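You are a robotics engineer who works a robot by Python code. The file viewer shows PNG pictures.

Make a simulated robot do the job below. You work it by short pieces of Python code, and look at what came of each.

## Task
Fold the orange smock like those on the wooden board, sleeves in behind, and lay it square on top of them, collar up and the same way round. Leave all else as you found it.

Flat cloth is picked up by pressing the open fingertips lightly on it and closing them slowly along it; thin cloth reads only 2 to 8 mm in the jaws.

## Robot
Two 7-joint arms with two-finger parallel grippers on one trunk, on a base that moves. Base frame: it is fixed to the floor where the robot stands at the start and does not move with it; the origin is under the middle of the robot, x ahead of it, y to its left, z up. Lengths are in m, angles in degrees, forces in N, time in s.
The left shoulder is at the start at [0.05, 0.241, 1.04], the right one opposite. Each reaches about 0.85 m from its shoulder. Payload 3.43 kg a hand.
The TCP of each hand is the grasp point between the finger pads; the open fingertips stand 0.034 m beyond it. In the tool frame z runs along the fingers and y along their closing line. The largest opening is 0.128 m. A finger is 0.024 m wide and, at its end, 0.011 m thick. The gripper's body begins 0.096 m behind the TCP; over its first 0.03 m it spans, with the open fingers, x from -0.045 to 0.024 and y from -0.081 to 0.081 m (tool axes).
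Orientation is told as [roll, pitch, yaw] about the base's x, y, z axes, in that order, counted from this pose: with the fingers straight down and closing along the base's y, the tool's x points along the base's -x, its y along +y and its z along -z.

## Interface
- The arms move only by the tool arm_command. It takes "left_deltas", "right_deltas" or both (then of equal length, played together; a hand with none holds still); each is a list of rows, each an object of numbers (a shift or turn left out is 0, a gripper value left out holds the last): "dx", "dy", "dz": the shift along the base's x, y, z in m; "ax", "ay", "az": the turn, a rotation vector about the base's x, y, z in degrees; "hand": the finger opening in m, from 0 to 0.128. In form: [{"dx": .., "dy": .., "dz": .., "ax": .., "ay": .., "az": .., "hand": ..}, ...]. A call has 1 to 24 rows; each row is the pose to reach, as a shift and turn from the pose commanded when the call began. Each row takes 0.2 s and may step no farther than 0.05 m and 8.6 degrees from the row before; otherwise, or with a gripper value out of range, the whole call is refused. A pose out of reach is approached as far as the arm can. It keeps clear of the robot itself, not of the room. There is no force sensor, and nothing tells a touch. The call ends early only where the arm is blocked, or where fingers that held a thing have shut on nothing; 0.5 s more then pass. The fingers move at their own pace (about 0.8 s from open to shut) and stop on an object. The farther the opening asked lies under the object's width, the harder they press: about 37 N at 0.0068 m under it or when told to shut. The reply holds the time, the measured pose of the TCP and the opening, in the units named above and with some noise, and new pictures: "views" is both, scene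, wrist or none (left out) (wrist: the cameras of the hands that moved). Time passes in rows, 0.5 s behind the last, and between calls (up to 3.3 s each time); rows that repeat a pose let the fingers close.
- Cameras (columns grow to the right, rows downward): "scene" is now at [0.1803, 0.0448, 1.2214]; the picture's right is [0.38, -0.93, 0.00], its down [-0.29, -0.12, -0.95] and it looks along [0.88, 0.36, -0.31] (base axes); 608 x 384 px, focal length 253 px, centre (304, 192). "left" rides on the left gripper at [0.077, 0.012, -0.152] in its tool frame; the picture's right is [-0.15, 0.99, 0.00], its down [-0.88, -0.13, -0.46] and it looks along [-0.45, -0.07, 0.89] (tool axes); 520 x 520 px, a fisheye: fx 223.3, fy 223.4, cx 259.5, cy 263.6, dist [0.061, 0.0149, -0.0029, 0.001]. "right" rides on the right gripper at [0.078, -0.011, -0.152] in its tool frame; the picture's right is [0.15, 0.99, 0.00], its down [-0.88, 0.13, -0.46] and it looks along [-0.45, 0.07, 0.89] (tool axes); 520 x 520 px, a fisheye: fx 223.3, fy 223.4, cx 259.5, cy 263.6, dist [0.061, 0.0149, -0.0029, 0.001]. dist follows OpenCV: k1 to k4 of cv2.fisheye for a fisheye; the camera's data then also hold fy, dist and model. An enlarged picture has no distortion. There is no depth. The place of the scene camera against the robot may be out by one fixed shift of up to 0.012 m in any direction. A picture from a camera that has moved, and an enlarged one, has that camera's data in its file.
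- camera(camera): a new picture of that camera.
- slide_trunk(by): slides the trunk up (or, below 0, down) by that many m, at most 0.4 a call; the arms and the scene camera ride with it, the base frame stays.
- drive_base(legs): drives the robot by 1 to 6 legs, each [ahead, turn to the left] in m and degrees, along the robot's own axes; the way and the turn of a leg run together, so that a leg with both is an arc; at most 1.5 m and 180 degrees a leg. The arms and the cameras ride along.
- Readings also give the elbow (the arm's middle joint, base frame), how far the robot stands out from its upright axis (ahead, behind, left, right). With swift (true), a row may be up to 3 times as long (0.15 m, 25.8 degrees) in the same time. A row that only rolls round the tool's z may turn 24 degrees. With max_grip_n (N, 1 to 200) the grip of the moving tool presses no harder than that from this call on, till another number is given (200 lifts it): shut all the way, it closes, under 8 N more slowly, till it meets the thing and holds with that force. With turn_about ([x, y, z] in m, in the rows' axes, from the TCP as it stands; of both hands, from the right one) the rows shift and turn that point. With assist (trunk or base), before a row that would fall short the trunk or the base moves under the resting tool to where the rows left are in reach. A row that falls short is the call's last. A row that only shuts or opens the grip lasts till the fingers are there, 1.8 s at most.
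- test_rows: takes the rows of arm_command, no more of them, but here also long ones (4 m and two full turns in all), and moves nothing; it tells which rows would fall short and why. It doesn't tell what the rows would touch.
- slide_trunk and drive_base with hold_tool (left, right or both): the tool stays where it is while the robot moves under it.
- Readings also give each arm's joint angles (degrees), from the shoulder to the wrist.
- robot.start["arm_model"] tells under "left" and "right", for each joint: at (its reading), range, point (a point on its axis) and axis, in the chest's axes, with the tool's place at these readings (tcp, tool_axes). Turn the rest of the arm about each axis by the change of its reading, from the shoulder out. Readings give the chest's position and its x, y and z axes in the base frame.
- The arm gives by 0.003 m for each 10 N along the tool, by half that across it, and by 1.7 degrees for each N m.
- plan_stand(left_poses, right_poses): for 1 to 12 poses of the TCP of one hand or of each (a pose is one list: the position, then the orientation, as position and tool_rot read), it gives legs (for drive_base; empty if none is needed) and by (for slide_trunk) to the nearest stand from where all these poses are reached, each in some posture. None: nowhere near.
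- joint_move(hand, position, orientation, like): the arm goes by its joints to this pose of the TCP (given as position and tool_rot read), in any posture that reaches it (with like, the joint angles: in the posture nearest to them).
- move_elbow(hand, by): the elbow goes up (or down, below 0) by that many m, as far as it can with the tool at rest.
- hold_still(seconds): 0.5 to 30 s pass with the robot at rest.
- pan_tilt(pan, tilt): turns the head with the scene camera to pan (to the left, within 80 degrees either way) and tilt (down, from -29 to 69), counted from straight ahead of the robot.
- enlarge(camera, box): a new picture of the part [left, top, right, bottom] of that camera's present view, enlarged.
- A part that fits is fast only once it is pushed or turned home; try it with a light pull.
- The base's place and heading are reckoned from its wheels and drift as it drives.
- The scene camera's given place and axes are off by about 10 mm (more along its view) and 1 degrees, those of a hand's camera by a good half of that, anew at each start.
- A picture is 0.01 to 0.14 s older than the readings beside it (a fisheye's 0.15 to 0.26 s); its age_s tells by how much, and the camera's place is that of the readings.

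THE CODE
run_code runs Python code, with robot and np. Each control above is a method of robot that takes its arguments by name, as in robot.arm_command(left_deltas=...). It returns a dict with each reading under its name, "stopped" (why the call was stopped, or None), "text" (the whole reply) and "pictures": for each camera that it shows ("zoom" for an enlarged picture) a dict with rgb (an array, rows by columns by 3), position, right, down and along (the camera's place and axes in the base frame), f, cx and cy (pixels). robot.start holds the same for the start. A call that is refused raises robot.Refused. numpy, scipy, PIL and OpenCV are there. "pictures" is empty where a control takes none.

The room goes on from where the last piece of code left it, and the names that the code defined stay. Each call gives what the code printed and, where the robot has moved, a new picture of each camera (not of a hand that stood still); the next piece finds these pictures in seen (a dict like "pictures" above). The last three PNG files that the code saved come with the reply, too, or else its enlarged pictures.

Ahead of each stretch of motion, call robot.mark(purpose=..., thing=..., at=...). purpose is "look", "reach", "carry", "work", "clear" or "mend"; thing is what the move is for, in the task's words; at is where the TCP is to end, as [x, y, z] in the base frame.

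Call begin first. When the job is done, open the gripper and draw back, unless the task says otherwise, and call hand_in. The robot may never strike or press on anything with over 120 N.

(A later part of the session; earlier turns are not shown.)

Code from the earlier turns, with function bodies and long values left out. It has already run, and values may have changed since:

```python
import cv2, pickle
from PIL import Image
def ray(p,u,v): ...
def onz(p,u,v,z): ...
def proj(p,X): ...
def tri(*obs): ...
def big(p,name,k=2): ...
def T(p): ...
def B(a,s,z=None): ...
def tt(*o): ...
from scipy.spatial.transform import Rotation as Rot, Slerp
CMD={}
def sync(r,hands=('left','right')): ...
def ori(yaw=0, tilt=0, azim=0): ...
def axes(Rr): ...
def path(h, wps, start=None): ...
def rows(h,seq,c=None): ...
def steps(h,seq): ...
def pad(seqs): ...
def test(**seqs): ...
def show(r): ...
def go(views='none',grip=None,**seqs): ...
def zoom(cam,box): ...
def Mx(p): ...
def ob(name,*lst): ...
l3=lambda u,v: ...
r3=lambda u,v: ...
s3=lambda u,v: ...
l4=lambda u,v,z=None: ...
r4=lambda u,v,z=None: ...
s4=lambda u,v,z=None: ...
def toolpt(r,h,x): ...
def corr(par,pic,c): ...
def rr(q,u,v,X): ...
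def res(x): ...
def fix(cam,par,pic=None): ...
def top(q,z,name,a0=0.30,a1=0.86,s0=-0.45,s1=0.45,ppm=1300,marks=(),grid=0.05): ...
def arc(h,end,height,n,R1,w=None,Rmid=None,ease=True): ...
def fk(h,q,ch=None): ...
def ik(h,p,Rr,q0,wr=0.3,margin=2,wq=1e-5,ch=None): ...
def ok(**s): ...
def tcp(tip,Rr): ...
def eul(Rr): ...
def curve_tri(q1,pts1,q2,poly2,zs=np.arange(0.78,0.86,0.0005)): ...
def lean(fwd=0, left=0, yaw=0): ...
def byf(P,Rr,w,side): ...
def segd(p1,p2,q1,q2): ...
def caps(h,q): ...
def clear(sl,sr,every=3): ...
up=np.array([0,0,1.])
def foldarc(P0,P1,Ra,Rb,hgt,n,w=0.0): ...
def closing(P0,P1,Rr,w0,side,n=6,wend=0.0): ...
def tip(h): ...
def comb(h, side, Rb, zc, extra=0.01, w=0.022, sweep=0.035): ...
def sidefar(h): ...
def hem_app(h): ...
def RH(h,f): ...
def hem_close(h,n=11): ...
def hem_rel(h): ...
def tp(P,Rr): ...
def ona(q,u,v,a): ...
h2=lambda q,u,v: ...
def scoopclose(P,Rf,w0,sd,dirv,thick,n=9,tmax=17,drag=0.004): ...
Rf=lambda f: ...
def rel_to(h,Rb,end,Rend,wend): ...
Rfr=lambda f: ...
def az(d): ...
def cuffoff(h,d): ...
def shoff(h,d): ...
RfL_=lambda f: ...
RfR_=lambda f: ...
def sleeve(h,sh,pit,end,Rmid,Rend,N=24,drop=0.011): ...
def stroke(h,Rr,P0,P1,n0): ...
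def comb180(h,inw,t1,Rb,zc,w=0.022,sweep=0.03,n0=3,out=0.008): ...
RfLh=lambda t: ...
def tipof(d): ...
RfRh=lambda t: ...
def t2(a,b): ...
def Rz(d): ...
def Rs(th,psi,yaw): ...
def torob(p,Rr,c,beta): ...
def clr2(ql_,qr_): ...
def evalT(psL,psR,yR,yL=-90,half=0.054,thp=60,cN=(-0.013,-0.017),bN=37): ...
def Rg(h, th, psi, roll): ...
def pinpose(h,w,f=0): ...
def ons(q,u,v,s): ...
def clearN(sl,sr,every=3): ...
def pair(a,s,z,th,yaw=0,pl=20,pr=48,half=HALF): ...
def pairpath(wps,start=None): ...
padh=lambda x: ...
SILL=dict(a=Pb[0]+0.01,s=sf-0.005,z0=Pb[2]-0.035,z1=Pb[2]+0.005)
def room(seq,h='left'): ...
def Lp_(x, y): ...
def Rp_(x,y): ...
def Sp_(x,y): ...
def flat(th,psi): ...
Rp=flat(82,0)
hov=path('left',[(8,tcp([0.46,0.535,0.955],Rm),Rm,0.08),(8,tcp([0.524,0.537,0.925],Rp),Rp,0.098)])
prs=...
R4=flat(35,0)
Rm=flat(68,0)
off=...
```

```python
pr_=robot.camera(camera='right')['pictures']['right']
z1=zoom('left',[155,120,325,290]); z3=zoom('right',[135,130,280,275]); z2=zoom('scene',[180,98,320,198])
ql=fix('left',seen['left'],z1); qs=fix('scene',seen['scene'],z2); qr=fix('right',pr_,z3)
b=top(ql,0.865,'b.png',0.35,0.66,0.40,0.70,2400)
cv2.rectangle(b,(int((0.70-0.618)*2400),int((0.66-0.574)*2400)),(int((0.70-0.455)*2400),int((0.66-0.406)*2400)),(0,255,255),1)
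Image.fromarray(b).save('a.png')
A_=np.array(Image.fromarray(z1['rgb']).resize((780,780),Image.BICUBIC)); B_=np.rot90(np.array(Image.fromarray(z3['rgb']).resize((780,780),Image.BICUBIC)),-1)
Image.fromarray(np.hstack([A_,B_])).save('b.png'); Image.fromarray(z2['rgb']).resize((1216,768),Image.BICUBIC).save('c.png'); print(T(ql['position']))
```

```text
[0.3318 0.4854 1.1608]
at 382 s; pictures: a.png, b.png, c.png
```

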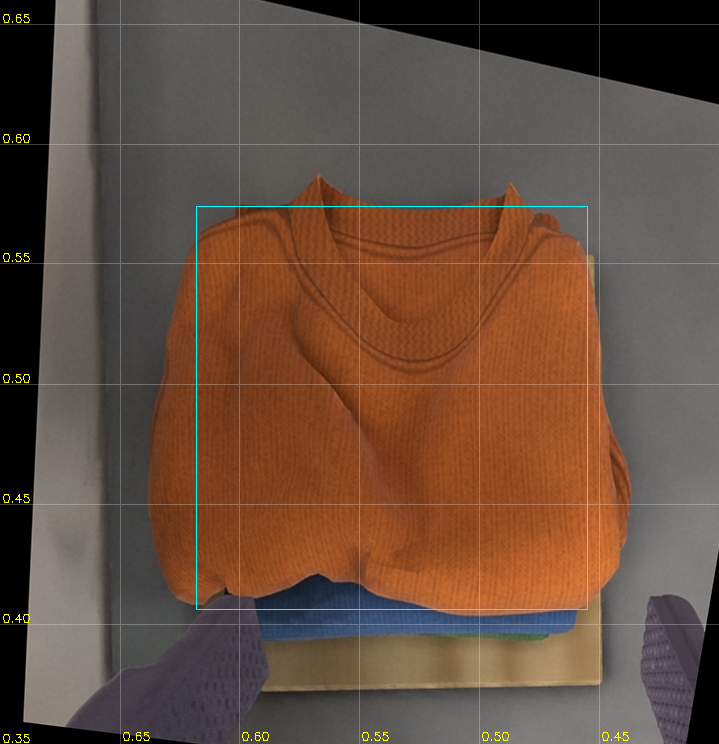

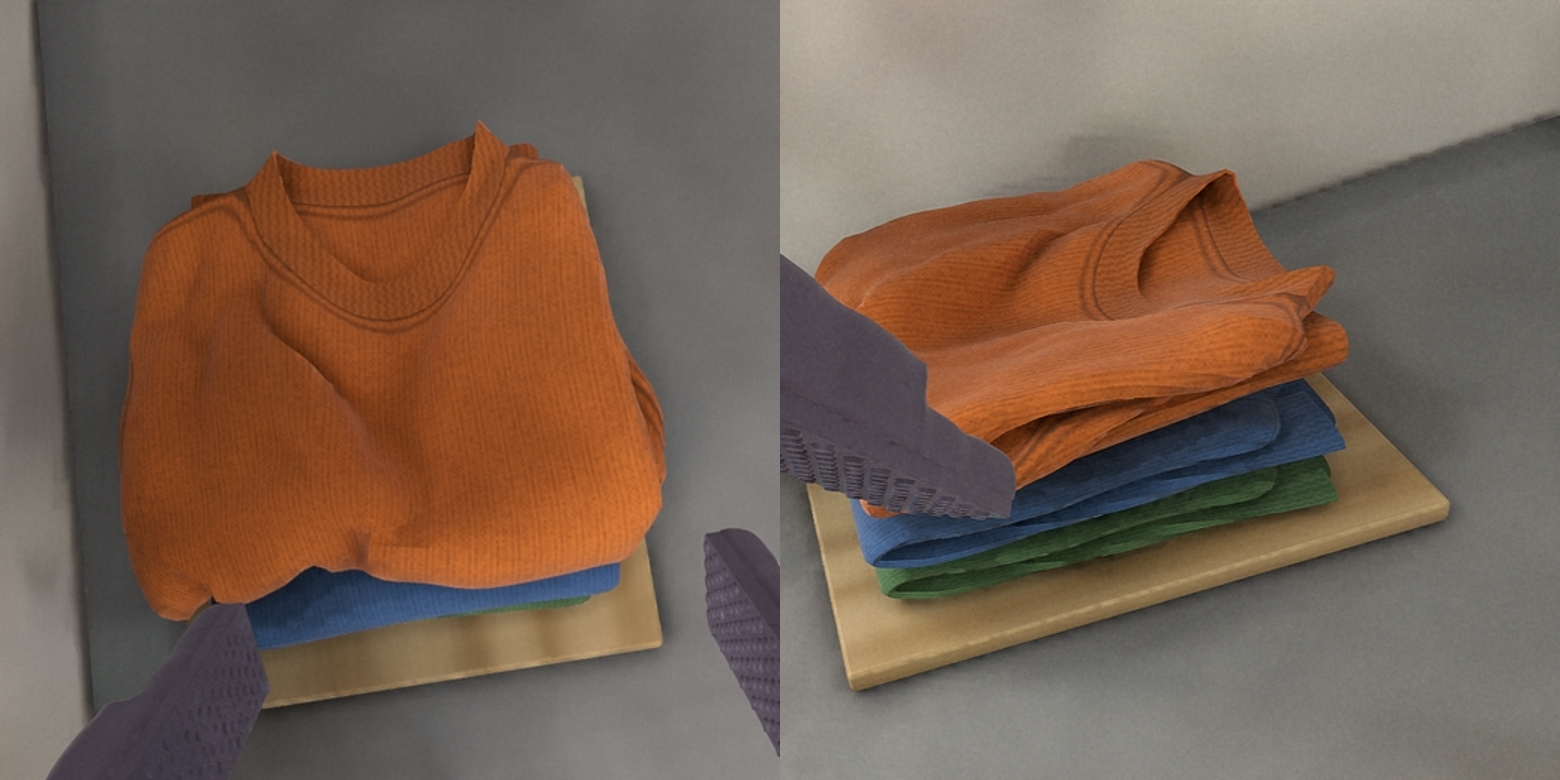

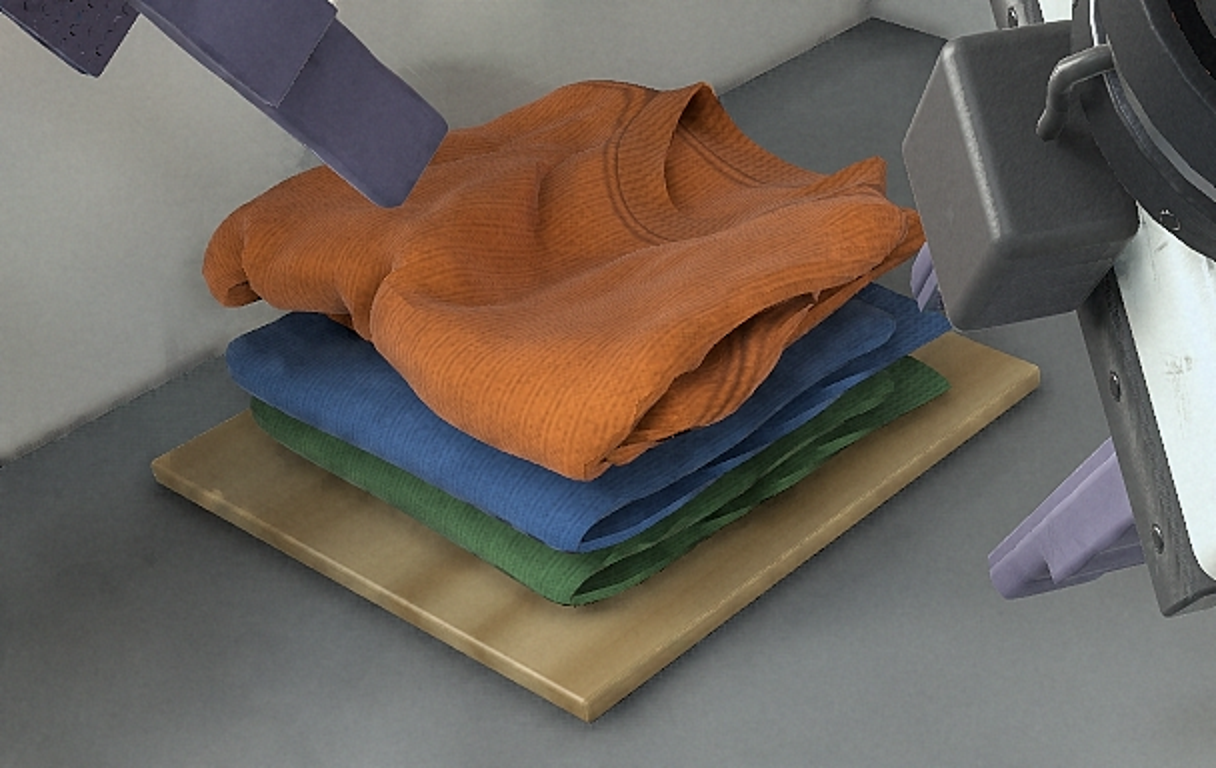

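```python
def room(seq,h='left'):
    out=[]
    for d in seq:
        M=axes(d['R']); pts=[(d['p']+M@np.array([0.088,0.012,-0.163]),0.032),(d['p']+M@np.array([0,0,-0.236]),0.06),(d['p']+M@np.array([-0.04,0,-0.135]),0.025)]+[(d['p']+M@np.array([0.0,y,-0.125]),0.032) for y in(-0.06,0.06)]
        ds=min(np.linalg.norm([max(0,p[0]-SILL['a']),max(0,SILL['s']-p[1]),max(0,SILL['z0']-p[2],p[2]-SILL['z1'])])-r_ for p,r_ in pts)
        dw=min(0.70-p[1]-r_ for p,r_ in pts); dz=min(p[2]-r_ for p,r_ in pts)
        out.append((ds,dw,dz))
    out=np.array(out); print('sill, wall, lowest',out.min(0).round(3),out.argmin(0))
RtL=Rz(6)*Rot.from_euler('x',-15,degrees=True)*lean(80,0,-180); M=axes(RtL); print(M.round(2))
wL=0.118; F0=np.array([0.498,0.650,0.849])   # face of the finger on the wall side (tool -y)
RtR=flat(72,86); wR=0.034
Rm=Slerp([0,1],Rot.concatenate([CMD['left']['R'],RtL]))(0.6)
apL=path('left',[(7,tcp([0.462,0.545,0.945],Rm),Rm,0.112),(6,byf(F0+0.052*up,RtL,wL,-1),RtL,wL),(5,byf(F0,RtL,wL,-1),None,None)])
apR=path('right',[(13,tcp([0.452,0.385,0.875],RtR),RtR,wR),(5,tcp([0.454,0.418,0.851],RtR),None,None)])
d=apL[-1]; print('inner finger',(tipof(d)+M[:,1]*wL/2).round(3))
puL=path('left',[(8,byf(F0+[0,-0.034,0.001],RtL,wL-0.03,-1),None,wL-0.03)],start=apL[-1])
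puR=path('right',[(8,tcp([0.456,0.462,0.851],RtR),None,None)],start=apR[-1])
room(apL+puL); clearN(apL+puL,apR+puR,3); ok(left=apL+puL,right=apR+puR)
```

```text
[[ 0.15  0.1   0.98]
 [ 0.27 -0.96  0.06]
 [ 0.95  0.26 -0.17]]
inner finger [0.51  0.537 0.88 ]
sill, wall, lowest [0.007 0.026 0.827] [12 12 25]
2 (np.float64(0.129), 'body', 'body') {'left': 0.0, 'right': 0.0} [ 134.1   38.  -140.4   87.1  -42.7   29.5  -11.2] [ 102.3   28.5  -95.9  115.6 -130.4   66.4  143.9]
5 (np.float64(0.147), 'body', 'body') {'left': 0.0, 'right': 0.0} [ 124.8   41.4 -135.3   86.   -42.1   16.   -14.2] [ 101.4   31.5 -103.8  116.7 -146.6   54.5  129.6]
8 (np.float64(0.153), 'body', 'fing') {'left': 0.0, 'right': 0.0} [ 109.    44.9 -120.9   80.8  -41.4    8.7  -22.3] [  98.2   34.3 -108.2  113.4 -162.    40.1  113.7]
11 (np.float64(0.14), 'body', 'fing') {'left': 0.0, 'right': 0.0} [ 85.9  45.5 -94.4  72.9 -40.2   7.7 -37.2] [  85.3   37.3  -97.9  106.  -162.    24.6   77.8]
14 (np.float64(0.119), 'body', 'fing') {'left': 0.0, 'right': 0.0} [ 73.8  44.2 -80.9  71.  -40.2   7.7 -45.6] [  84.    34.5  -98.7   99.7 -162.    17.6   69.2]
17 (np.float64(0.099), 'body', 'fing') {'left': 0.0, 'right': 0.0} [ 66.   42.1 -72.9  68.4 -40.4   9.3 -52.1] [  80.8   30.6  -96.8   94.5 -161.7   16.8   66.7]
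20 (np.float64(0.083), 'body', 'fing') {'left': 0.0, 'right': 0.0} [ 66.4  42.6 -74.5  70.3 -40.4   7.5 -51.2] [  81.4   27.6  -97.3   90.8 -160.8   16.    66.7]
23 (np.float64(0.07), 'body', 'fing') {'left': 0.0, 'right': 0.0} [ 66.9  43.2 -76.1  72.1 -40.3   5.7 -50.4] [  82.    24.5  -97.9   86.9 -159.9   15.1   66.7]
25 (np.float64(0.062), 'body', 'fing') {'left': 0.0, 'right': 0.0} [ 67.3  43.5 -77.3  73.3 -40.2   4.5 -49.9] [  82.4   22.4  -98.4   84.2 -159.2   14.4   66.7]
{'left': (np.float64(0.0146), np.float64(4.1)), 'right': (np.float64(0.0086), np.float64(8.5))} 26
every row is in reach
at 382 s; pictures: scene
```

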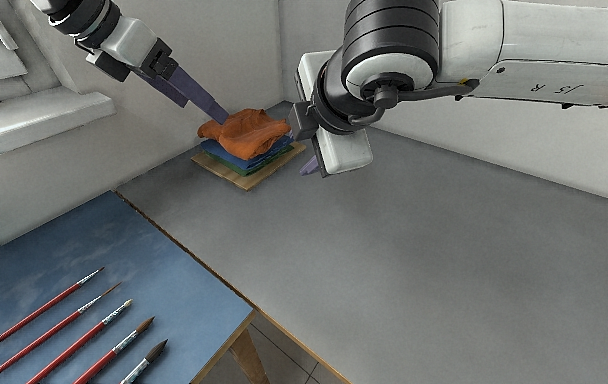

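```python
RtL=Rz(9.5)*Rot.from_euler('x',-15,degrees=True)*lean(82,0,-180); M=axes(RtL)
wL=0.118; F0=np.array([0.498,0.653,0.849])
RtR=flat(62,90); wR=0.034
Rm=Slerp([0,1],Rot.concatenate([CMD['left']['R'],RtL]))(0.6)
apL=path('left',[(7,tcp([0.465,0.545,0.945],Rm),Rm,0.112),(7,byf(F0+0.048*up,RtL,wL,-1),RtL,wL),(5,byf(F0,RtL,wL,-1),None,None)])
apR=path('right',[(14,tcp([0.452,0.385,0.875],RtR),RtR,wR),(5,tcp([0.454,0.416,0.850],RtR),None,None)])
d=apL[-1]; print('inner finger',(tipof(d)+M[:,1]*wL/2).round(3))
puL=path('left',[(8,byf(F0+[0,-0.034,0.001],RtL,wL-0.03,-1),None,wL-0.03)],start=apL[-1])
puR=path('right',[(8,tcp([0.456,0.459,0.850],RtR),None,None)],start=apR[-1])
room(apL+puL); clearN(apL+puL,apR+puR,3); ok(left=apL+puL,right=apR+puR)
```

```text
inner finger [0.517 0.541 0.88 ]
sill, wall, lowest [0.018 0.034 0.821] [ 9 13 26]
2 (np.float64(0.127), 'body', 'body') {'left': 0.0, 'right': 0.0} [ 134.7   37.3 -141.6   87.8  -43.4   27.6   -9.4] [ 102.5   29.1  -94.2  114.  -125.4   65.3  140.5]
5 (np.float64(0.138), 'body', 'body') {'left': 0.0, 'right': 0.0} [ 126.9   39.5 -139.2   87.7  -43.6   11.2   -9.7] [ 102.6   32.2 -100.8  114.1 -134.3   52.3  121.8]
8 (np.float64(0.142), 'body', 'fing') {'left': 0.0, 'right': 0.0} [ 114.3   42.4 -129.5   83.8  -45.5    1.9  -12.9] [ 104.2   33.6 -108.7  110.7 -140.6   36.3  103.2]
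11 (np.float64(0.131), 'body', 'fing') {'left': 0.0, 'right': 0.0} [  94.2   44.7 -107.3   76.6  -51.8   -0.3  -18.5] [ 109.    31.1 -119.6  103.9 -145.8   17.9   88.4]
14 (np.float64(0.113), 'body', 'fing') {'left': 0.0, 'right': 0.0} [ 76.7  44.3 -86.7  73.7 -59.   -0.9 -23.3] [ 110.3   26.6 -125.7   96.6 -151.4    6.    81.4]
17 (np.float64(0.096), 'body', 'fing') {'left': 0.0, 'right': 0.0} [ 80.7  42.8 -98.9  71.4 -89.9  -8.9  13.3] [ 106.8   23.6 -124.4   91.9 -152.     5.6   81.2]
20 (np.float64(0.078), 'body', 'fing') {'left': 0.0, 'right': 0.0} [ 79.1  42.6 -98.5  71.7 -86.9  -9.9   9.4] [ 105.5   20.3 -124.4   87.8 -151.5    4.7   81.5]
23 (np.float64(0.064), 'body', 'fing') {'left': 0.0, 'right': 0.0} [  79.9   42.8 -100.1   73.5  -78.6  -11.     1.8] [ 105.5   17.1 -125.2   83.8 -150.4    3.3   82.3]
26 (np.float64(0.053), 'body', 'fing') {'left': 0.0, 'right': 0.0} [  81.2   42.9 -102.6   75.3  -71.9  -12.6   -3.6] [ 105.4   13.7 -126.4   79.7 -149.3    1.6   83.2]
{'left': (np.float64(0.015), np.float64(4.4)), 'right': (np.float64(0.0084), np.float64(8.1))} 27
every row is in reach
at 382 s; pictures: scene
```

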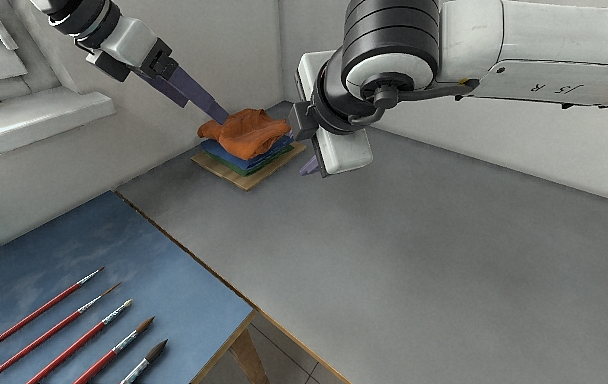

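```python
robot.mark(purpose='reach',thing='sides of the folded orange smock',at=list(B(*apL[-1]['p'])))
r=go(left=apL,right=apR)
z1=zoom('left',[120,110,400,390]); z3=zoom('right',[130,90,390,350]); z2=zoom('scene',[150,80,330,210])
```

```text
left at [0.4744 0.592  0.869 ] cmd [0.474  0.5924 0.8688] rot [  63.2   73.3 -108.4] w 0.119 q [77.4, 42.4, -95.4, 70.4, -94.5, -8.7, 15.2] elbow [-0.0408  0.5047  0.984 ]
right at [0.4537 0.3862 0.8663] cmd [0.454 0.386 0.866] rot [ -0.1  61.8 -90.1] w 0.0329 q [104.1, 23.5, -121.4, 90.3, -136.1, 6.7, 63.3] elbow [ 0.4662 -0.0961  1.1   ]
t 386.7 chest [-0.0109 -0.0155  1.0392] stopped None
at 387 s; pictures: scene, right, left, 555_zoom.png, 556_zoom.png, 557_zoom.png
```

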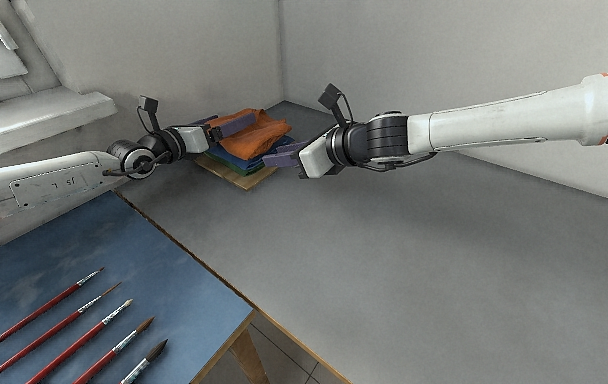

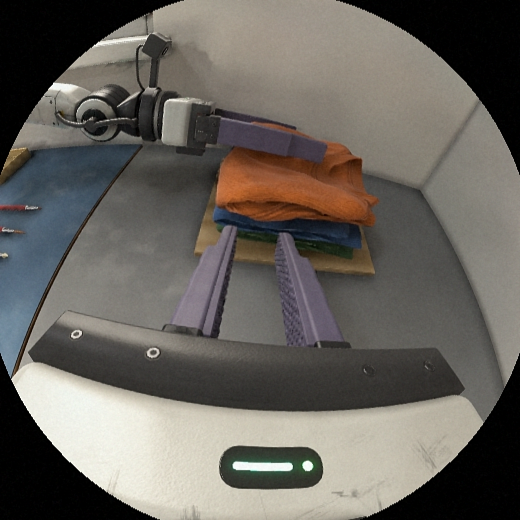

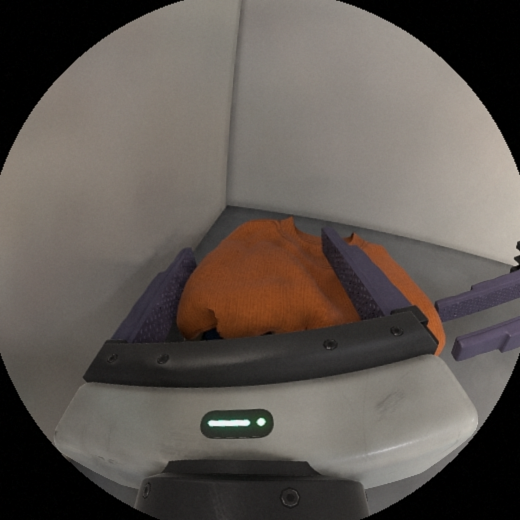

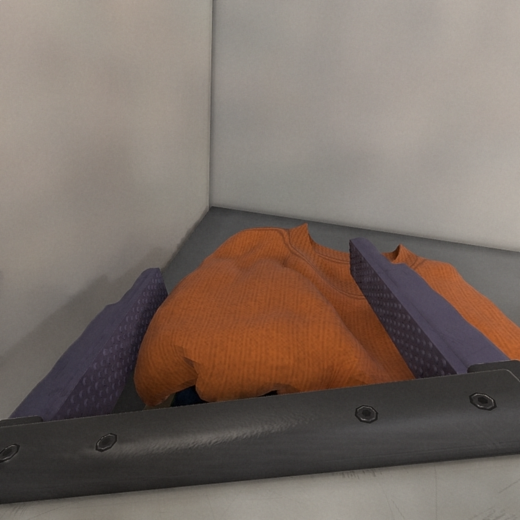

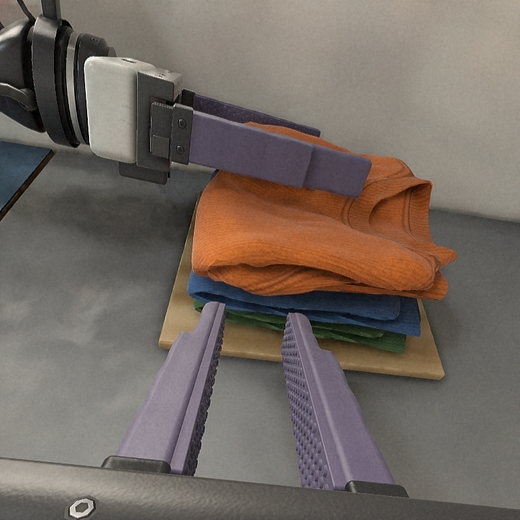

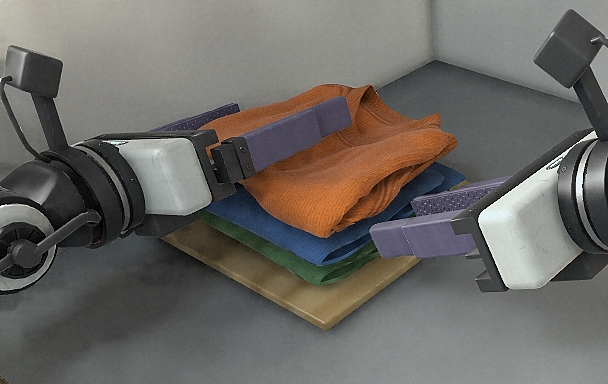

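```python
ql=fix('left',seen['left'],z1); qs=fix('scene',seen['scene'],z2); qr=fix('right',seen['right'],z3)
print('sleeve',tt((qr,270,295),(qs,376,208)),'corner',tt((qr,197,273),(qs,326,237)),'top edge',tt((qr,280,264),(qs,378,182)),'blue',tt((qr,189,292),(qs,321,265)))
puR=path('right',[(8,tcp([0.456,0.458,0.849],RtR),None,None)])
if ok(left=puL,right=puR):
    robot.mark(purpose='work',thing='tuck in the sides of the folded orange smock',at=list(B(*puL[-1]['p'])))
    r=go(left=puL,right=puR)
    z1=zoom('left',[120,110,400,390]); z3=zoom('right',[130,70,410,350]); z2=zoom('scene',[150,80,330,210])
```

```text
sleeve (array([0.4627, 0.4478, 0.8494]), array([0.0037, 0.0037])) corner (array([0.4156, 0.4556, 0.8481]), array([0.0012, 0.0012])) top edge (array([0.4647, 0.446 , 0.8734]), array([0.0018, 0.0018])) blue (array([0.409 , 0.4595, 0.8254]), array([0.0005, 0.0005]))
{'left': (np.float64(0.0025), np.float64(0.0)), 'right': (np.float64(0.0053), np.float64(0.0))} 8
every row is in reach
left at [0.4715 0.5735 0.8659] cmd [0.4716 0.5727 0.866 ] rot [  62.7   73.5 -108.6] w 0.0887 q [77.4, 43.3, -96.3, 75.4, -69.3, -10.2, -10.4] elbow [-0.0454  0.5062  0.985 ]
right at [0.4554 0.428  0.8653] cmd [0.456 0.428 0.865] rot [ -0.1  61.8 -90.1] w 0.0329 q [105.2, 14.2, -125.6, 80.0, -130.8, 2.1, 64.3] elbow [ 0.447  -0.0509  1.107 ]
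t 388.6 chest [-0.011  -0.0153  1.0389] stopped None
at 389 s; pictures: scene, right, left, 561_zoom.png, 562_zoom.png, 563_zoom.png
```

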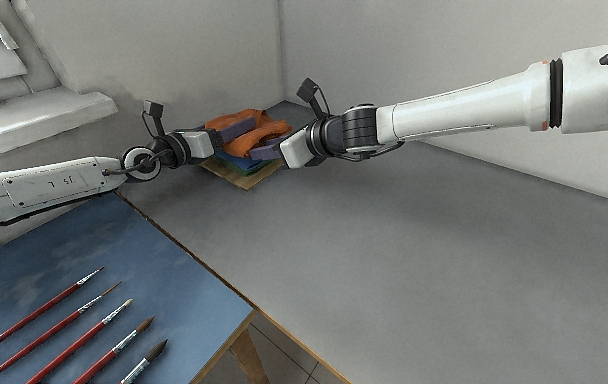

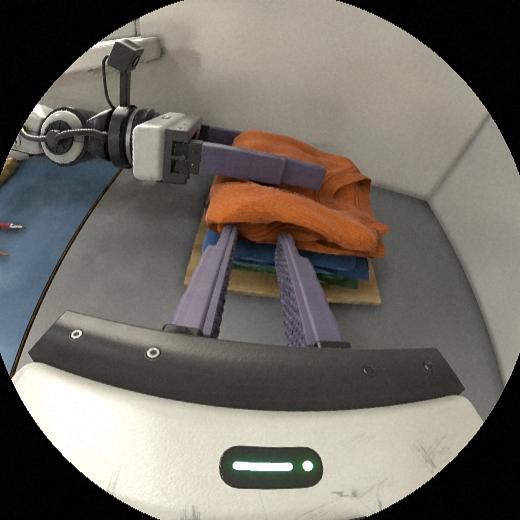

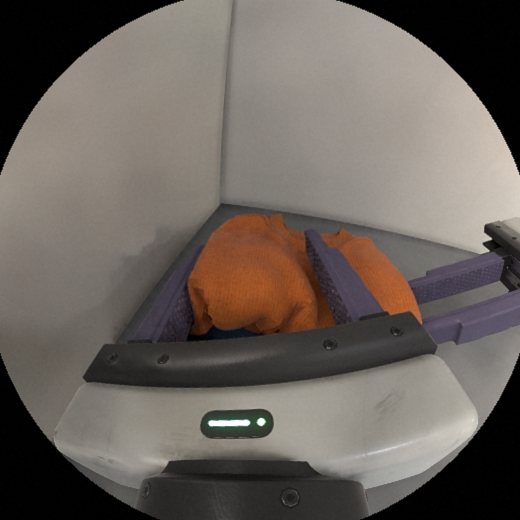

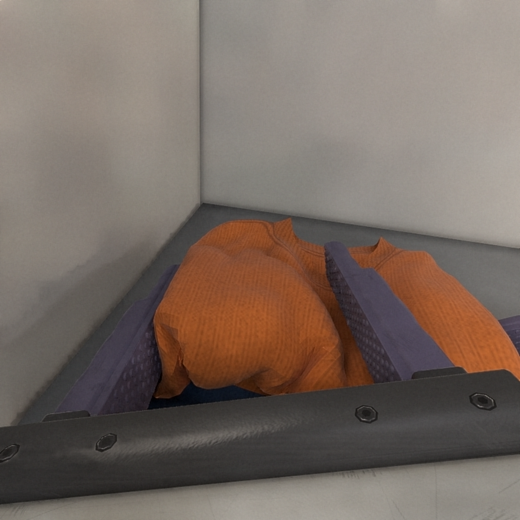

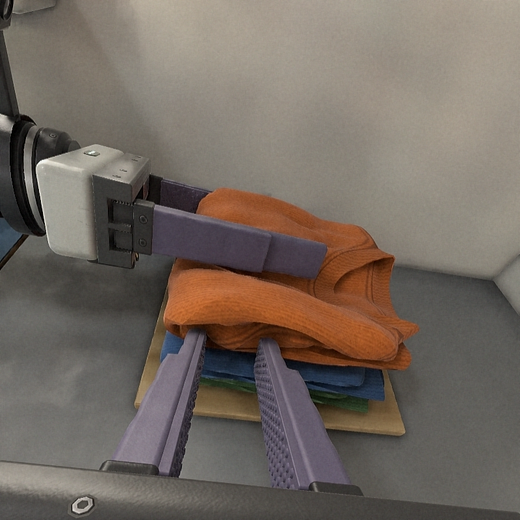

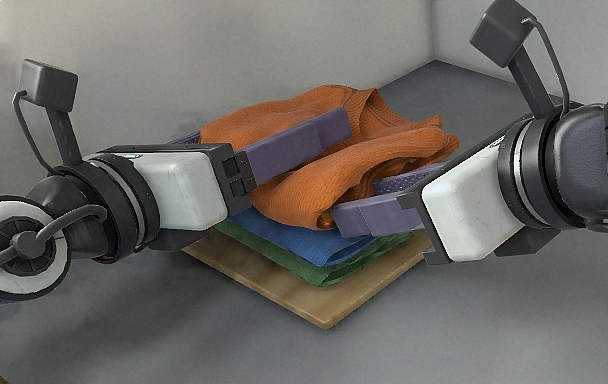

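```python
R4=flat(38,0); Rm=Slerp([0,1],Rot.concatenate([RtL,R4]))(0.35)
offL=path('left',[(5,byf(F0+[0,-0.006,0.001],RtL,0.112,-1),None,0.112),(4,byf(F0+[0,-0.006,0.055],RtL,0.112,-1),None,None),(5,tcp([0.465,0.545,0.96],Rm),Rm,None),(7,tcp([0.375,0.51,0.965],R4),R4,None)])
RbR=flat(55,88)
offR=path('right',[(6,tcp([0.455,0.415,0.851],RtR),None,None),(8,tcp([0.46,0.345,0.895],RbR),RbR,0.05)])
room(offL); clearN(offL,offR,4)
if ok(left=offL,right=offR):
    robot.mark(purpose='clear',thing='folded orange smock on the stack',at=list(B(*offL[-1]['p'])))
    r=go(left=offL,right=offR)
```

```text
sill, wall, lowest [0.018 0.038 0.821] [11  4  0]
3 (np.float64(0.076), 'body', 'fing') {'left': 0.0, 'right': 0.0} [  80.1   42.4 -100.3   71.5  -87.   -10.7   10.7] [ 103.8   20.7 -121.8   86.9 -134.6    5.6   62.8]
7 (np.float64(0.112), 'body', 'fing') {'left': 0.0, 'right': 0.0} [  86.6   43.8 -103.3   74.5  -77.1   -8.2    4.4] [ 107.7   25.  -124.1   93.7 -133.7    7.1   63. ]
11 (np.float64(0.151), 'body', 'fing') {'left': 0.0, 'right': 0.0} [  94.2   48.6  -98.7   83.8 -101.8   12.    27.6] [ 121.    24.8 -134.7  100.  -127.2    3.9   66.1]
15 (np.float64(0.167), 'fing', 'fing') {'left': 0.0, 'right': 0.0} [102.8  51.5 -96.7  90.4 -88.4  34.8  14.5] [ 123.5   28.7 -132.8  102.7  -92.3    8.1   31. ]
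19 (np.float64(0.165), 'fing', 'fing') {'left': 0.0, 'right': 0.0} [110.4  50.2 -96.3  89.6 -79.7  57.4   5.5] [ 123.5   28.7 -132.8  102.7  -92.2    8.1   31. ]
20 (np.float64(0.169), 'fing', 'fing') {'left': 0.0, 'right': 0.0} [112.   49.7 -96.6  89.  -78.2  62.5   3.6] [ 123.5   28.7 -132.8  102.7  -92.2    8.1   31. ]
{'left': (np.float64(0.019), np.float64(4.5)), 'right': (np.float64(0.0128), np.float64(0.9))} 21
every row is in reach
left at [0.3542 0.5103 0.9913] cmd [0.3541 0.51   0.9918] rot [  0.2  38.  180. ] w 0.1122 q [93.2, 48.1, -69.4, 88.8, -91.1, 75.1, 4.6] elbow [-0.0674  0.5143  1.059 ]
right at [0.459  0.3171 0.9146] cmd [0.459  0.3172 0.9145] rot [ -0.2  54.9 -92. ] w 0.0499 q [130.2, 22.1, -143.2, 102.5, -119.0, -1.4, 64.8] elbow [ 0.4235 -0.1251  1.216 ]
t 393.4 chest [-0.011  -0.0153  1.0396] stopped None
at 393 s; pictures: scene, right, left
```

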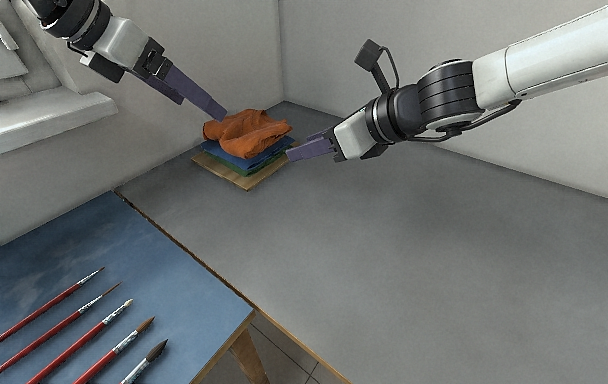

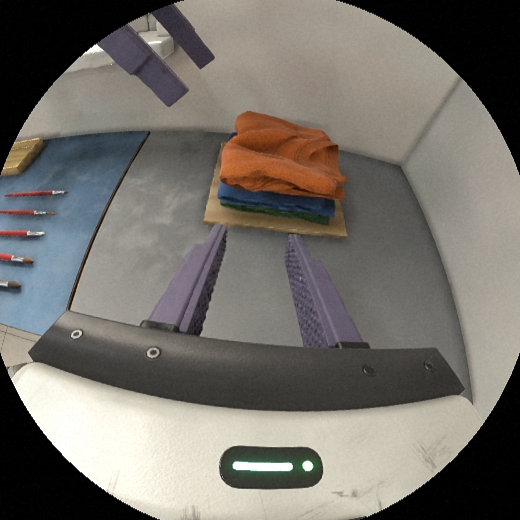

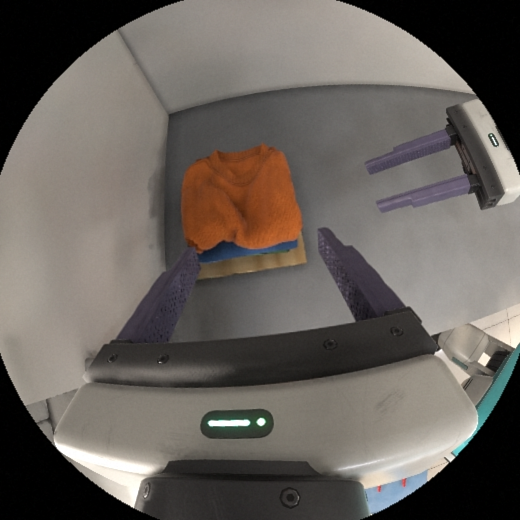

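```python
z1=zoom('left',[160,125,325,290]); z3=zoom('right',[195,90,360,255]); z2=zoom('scene',[180,98,320,198])
ql=fix('left',seen['left'],z1); qs=fix('scene',seen['scene'],z2); qr=fix('right',seen['right'],z3)
b=top(ql,0.865,'b.png',0.35,0.66,0.40,0.70,2400)
cv2.rectangle(b,(int((0.70-0.618)*2400),int((0.66-0.574)*2400)),(int((0.70-0.455)*2400),int((0.66-0.406)*2400)),(0,255,255),1)
Image.fromarray(b).save('a.png')
A_=np.array(Image.fromarray(z1['rgb']).resize((780,780),Image.BICUBIC)); B_=np.array(Image.fromarray(z3['rgb']).resize((780,780),Image.BICUBIC))
Image.fromarray(np.hstack([A_,B_])).save('b.png'); Image.fromarray(z2['rgb']).resize((1216,768),Image.BICUBIC).save('c.png'); print(T(ql['position']),T(qr['position']))
```

```text
[0.3216 0.4921 1.1637] [0.4491 0.2399 1.0534]
at 393 s; pictures: a.png, b.png, c.png
```

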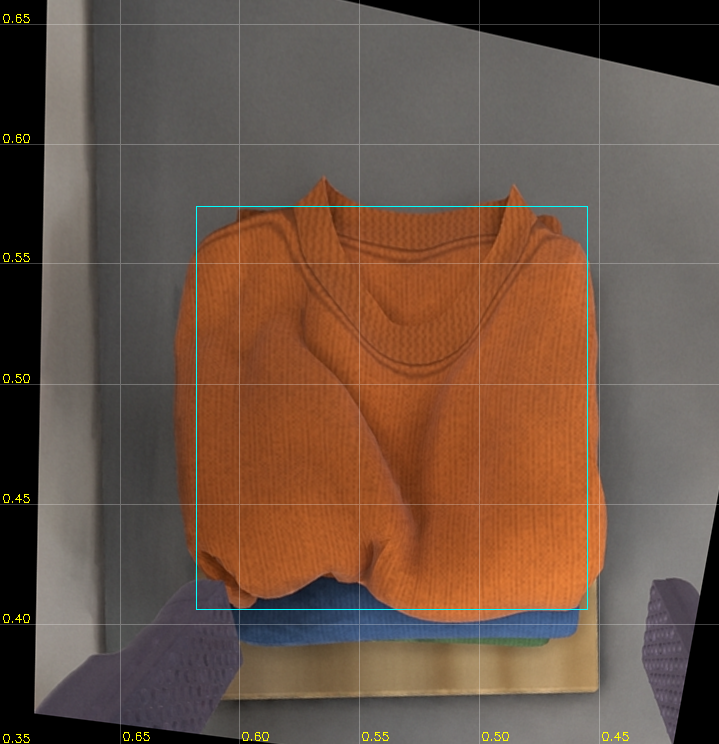

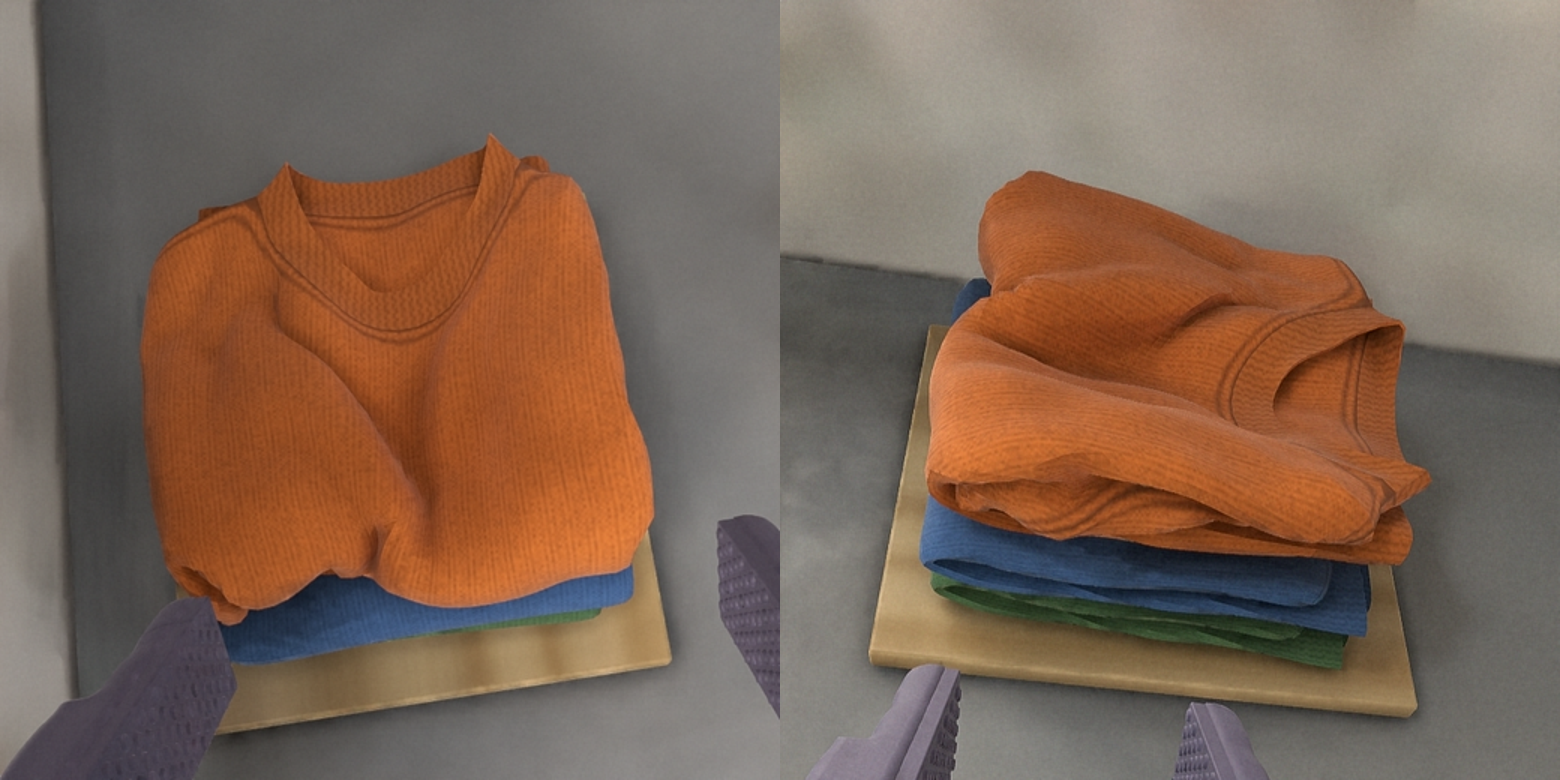

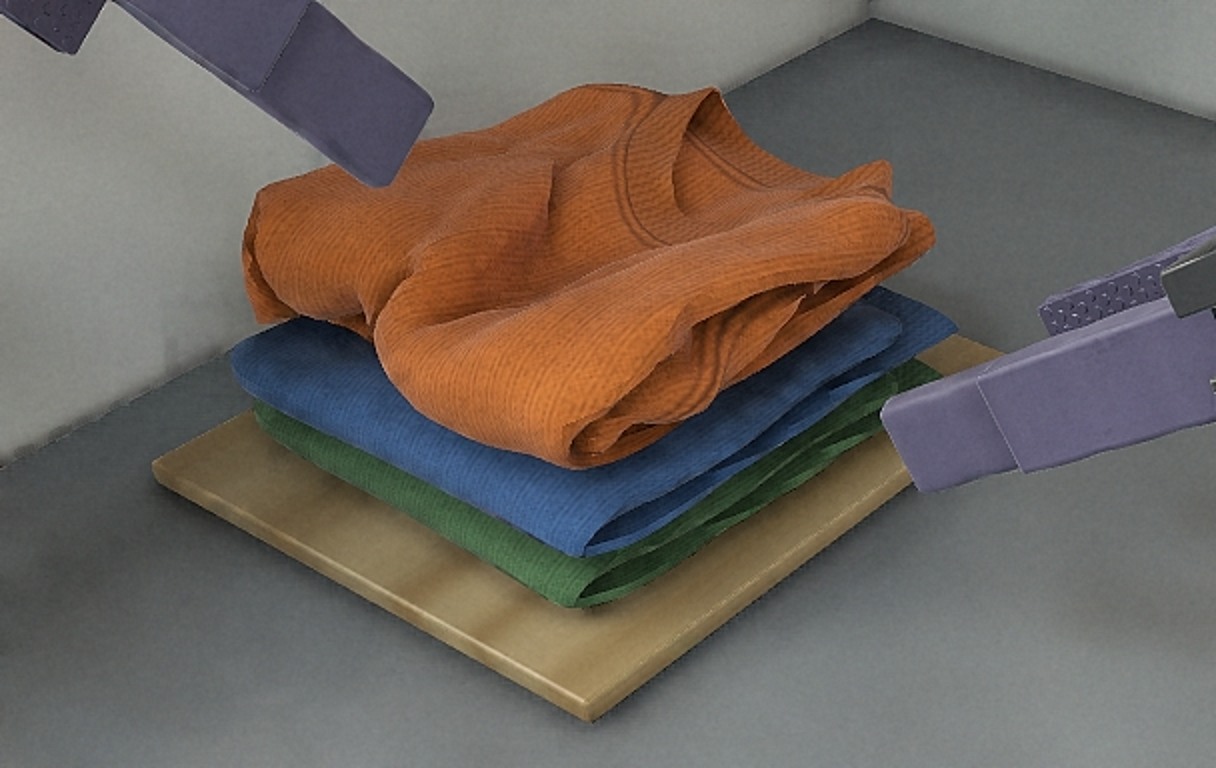

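```python
Lq=lambda x,y:(x/1.5,y/1.5); Rq=lambda x,y:((x-780)/1.5,y/1.5)
print('left near peak',tt((qr,)+Rq(1032,171),(qs,)+Sp_(261,189)))
print('left notch',tt((ql,)+Lq(184,567),(qs,)+Sp_(255,215)))
print('bulge tip',tt((ql,)+Lq(235,622),(qs,)+Sp_(265,322)))
print('right edge peak',tt((qr,)+Rq(1085,457),(qs,)+Sp_(688,297)))
print('mid crease',tt((ql,)+Lq(385,528),(qr,)+Rq(1020,283),(qs,)+Sp_(410,262)))
print('collar L',tt((ql,)+Lq(288,163),(qr,)+Rq(1402,323),(qs,)+Sp_(714,88)))
print('collar R',tt((ql,)+Lq(490,133),(qr,)+Rq(1431,478),(qs,)+Sp_(887,161)))
print('blue nr',tt((qr,)+Rq(920,558),(qs,)+Sp_(584,553)),'blue fr',tt((qr,)+Rq(1367,636),(qs,)+Sp_(957,327)))
print('board',tt((qr,)+Rq(870,651),(qs,)+Sp_(590,706),(ql,)+Lq(671,662)))
for s in (0.59,0.60,0.61): print([ons(qr,*Rq(x,y),s) for x,y in [(1032,171),(1120,197),(1200,228),(1270,251)]])
for s in (0.48,0.49): print([ons(qr,*Rq(x,y),s) for x,y in [(980,335),(1100,380),(1200,405)]])
```

```text
left near peak (array([0.4331, 0.6143, 0.8812]), array([0.0007, 0.0007]))
left notch (array([0.4256, 0.6096, 0.8776]), array([0.0003, 0.0003]))
bulge tip (array([0.4135, 0.6033, 0.8473]), array([0.0016, 0.0016]))
right edge peak (array([0.4615, 0.4545, 0.8837]), array([0.0028, 0.0028]))
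mid crease (array([0.4312, 0.54  , 0.8801]), array([0.0037, 0.0033, 0.0021]))
collar L (array([0.5807, 0.5623, 0.8741]), array([0.0023, 0.0015, 0.0012]))
collar R (array([0.5839, 0.4857, 0.8674]), array([0.0024, 0.0022, 0.0024]))
blue nr (array([0.4083, 0.455 , 0.8277]), array([0.0003, 0.0003])) blue fr (array([0.5806, 0.4547, 0.8182]), array([0.0017, 0.0017]))
board (array([0.3877, 0.4403, 0.7899]), array([0.0016, 0.0016, 0.0027]))
[array([0.4341, 0.59  , 0.8917]), array([0.4678, 0.59  , 0.888 ]), array([0.5003, 0.59  , 0.8821]), array([0.5297, 0.59  , 0.8781])]
[array([0.4337, 0.6   , 0.8871]), array([0.4683, 0.6   , 0.8833]), array([0.5018, 0.6   , 0.8772]), array([0.532 , 0.6   , 0.8731])]
[array([0.4332, 0.61  , 0.8825]), array([0.4689, 0.61  , 0.8786]), array([0.5032, 0.61  , 0.8723]), array([0.5343, 0.61  , 0.8681])]
[array([0.4263, 0.48  , 0.8974]), array([0.4642, 0.48  , 0.8887]), array([0.4973, 0.48  , 0.8852])]
[array([0.4253, 0.49  , 0.891 ]), array([0.4648, 0.49  , 0.8818]), array([0.4993, 0.49  , 0.8782])]
at 393 s; pictures: none, as the robot has not moved
```

```python
R5=flat(35,5); R6=flat(42,70)
bl=path('left',[(8,tcp([0.35,0.43,1.02],R5),R5,None)])
br=path('right',[(8,tcp([0.47,0.21,0.95],R6),R6,0.09)])
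room(bl); clearN(bl,br,4)
if ok(left=bl,right=br):
    robot.mark(purpose='clear',thing='folded orange smock on the stack',at=list(B(*bl[-1]['p'])))
    r=go(left=bl,right=br)
    z2=zoom('scene',[170,90,330,200]); z1=zoom('left',[110,130,290,310])
```

```text
sill, wall, lowest [0.108 0.109 1.056] [0 0 0]
3 (np.float64(0.197), 'fing', 'fing') {'left': 0.0, 'right': 0.0} [ 97.8  47.1 -69.3  95.4 -91.7  80.5  15.7] [ 138.7   32.3 -139.1  113.4  -88.6   16.6   39.6]
7 (np.float64(0.198), 'body', 'body') {'left': 0.0, 'right': 0.0} [102.7  44.4 -69.   99.6 -90.8  86.1  25.7] [ 150.    38.4 -139.7  119.9  -78.8   31.    38.6]
{'left': (np.float64(0.0127), np.float64(0.7)), 'right': (np.float64(0.0178), np.float64(2.8))} 8
every row is in reach
left at [0.3314 0.428  1.0473] cmd [0.3306 0.4283 1.0479] rot [   0.    34.8 -175. ] w 0.1122 q [103.8, 44.4, -70.4, 99.3, -90.1, 85.5, 25.6] elbow [-0.054   0.5063  1.102 ]
right at [0.4625 0.1884 0.9749] cmd [0.4622 0.1886 0.9753] rot [  -0.    41.8 -110. ] w 0.0899 q [142.0, 44.3, -129.2, 119.7, -84.7, 39.9, 40.3] elbow [ 0.4182 -0.2533  1.215 ]
t 395.8 chest [-0.0107 -0.0154  1.0391] stopped None
at 396 s; pictures: scene, right, left, 573_zoom.png, 574_zoom.png
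```

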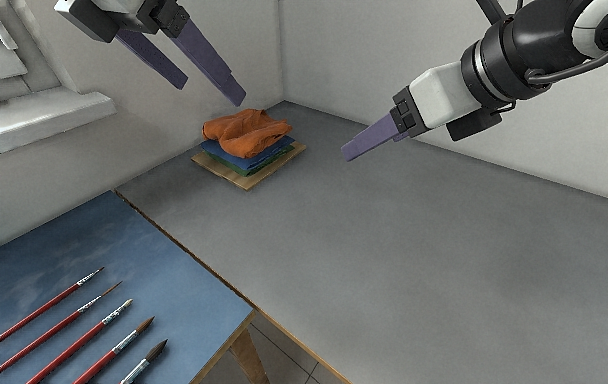

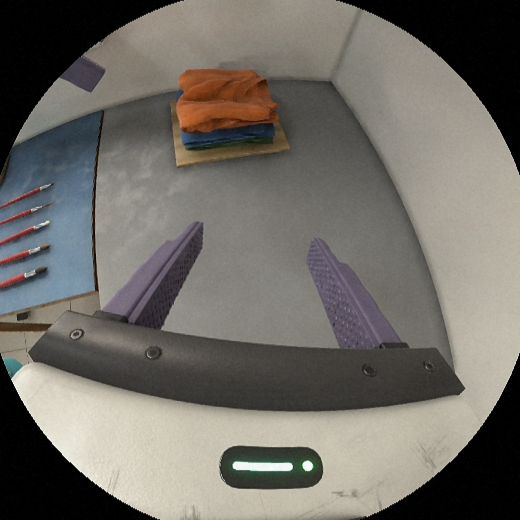

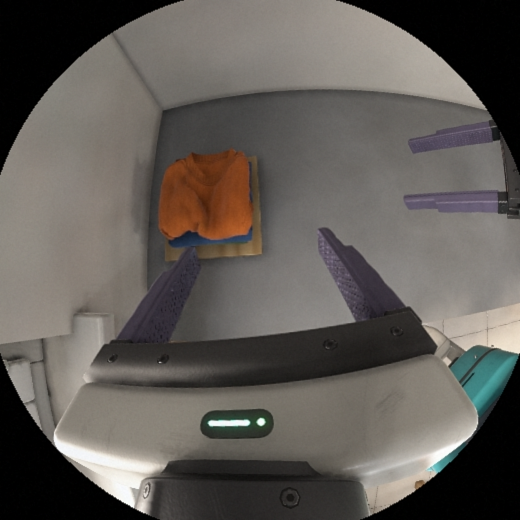

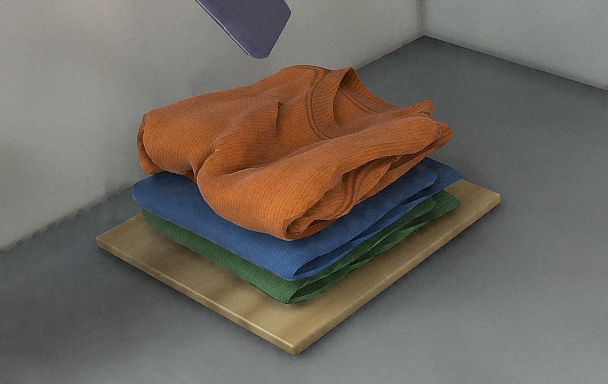

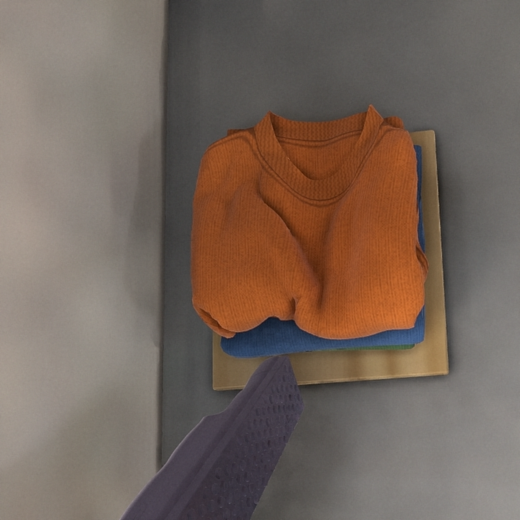

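Request:
hand_in()

```text
Handed in.
```

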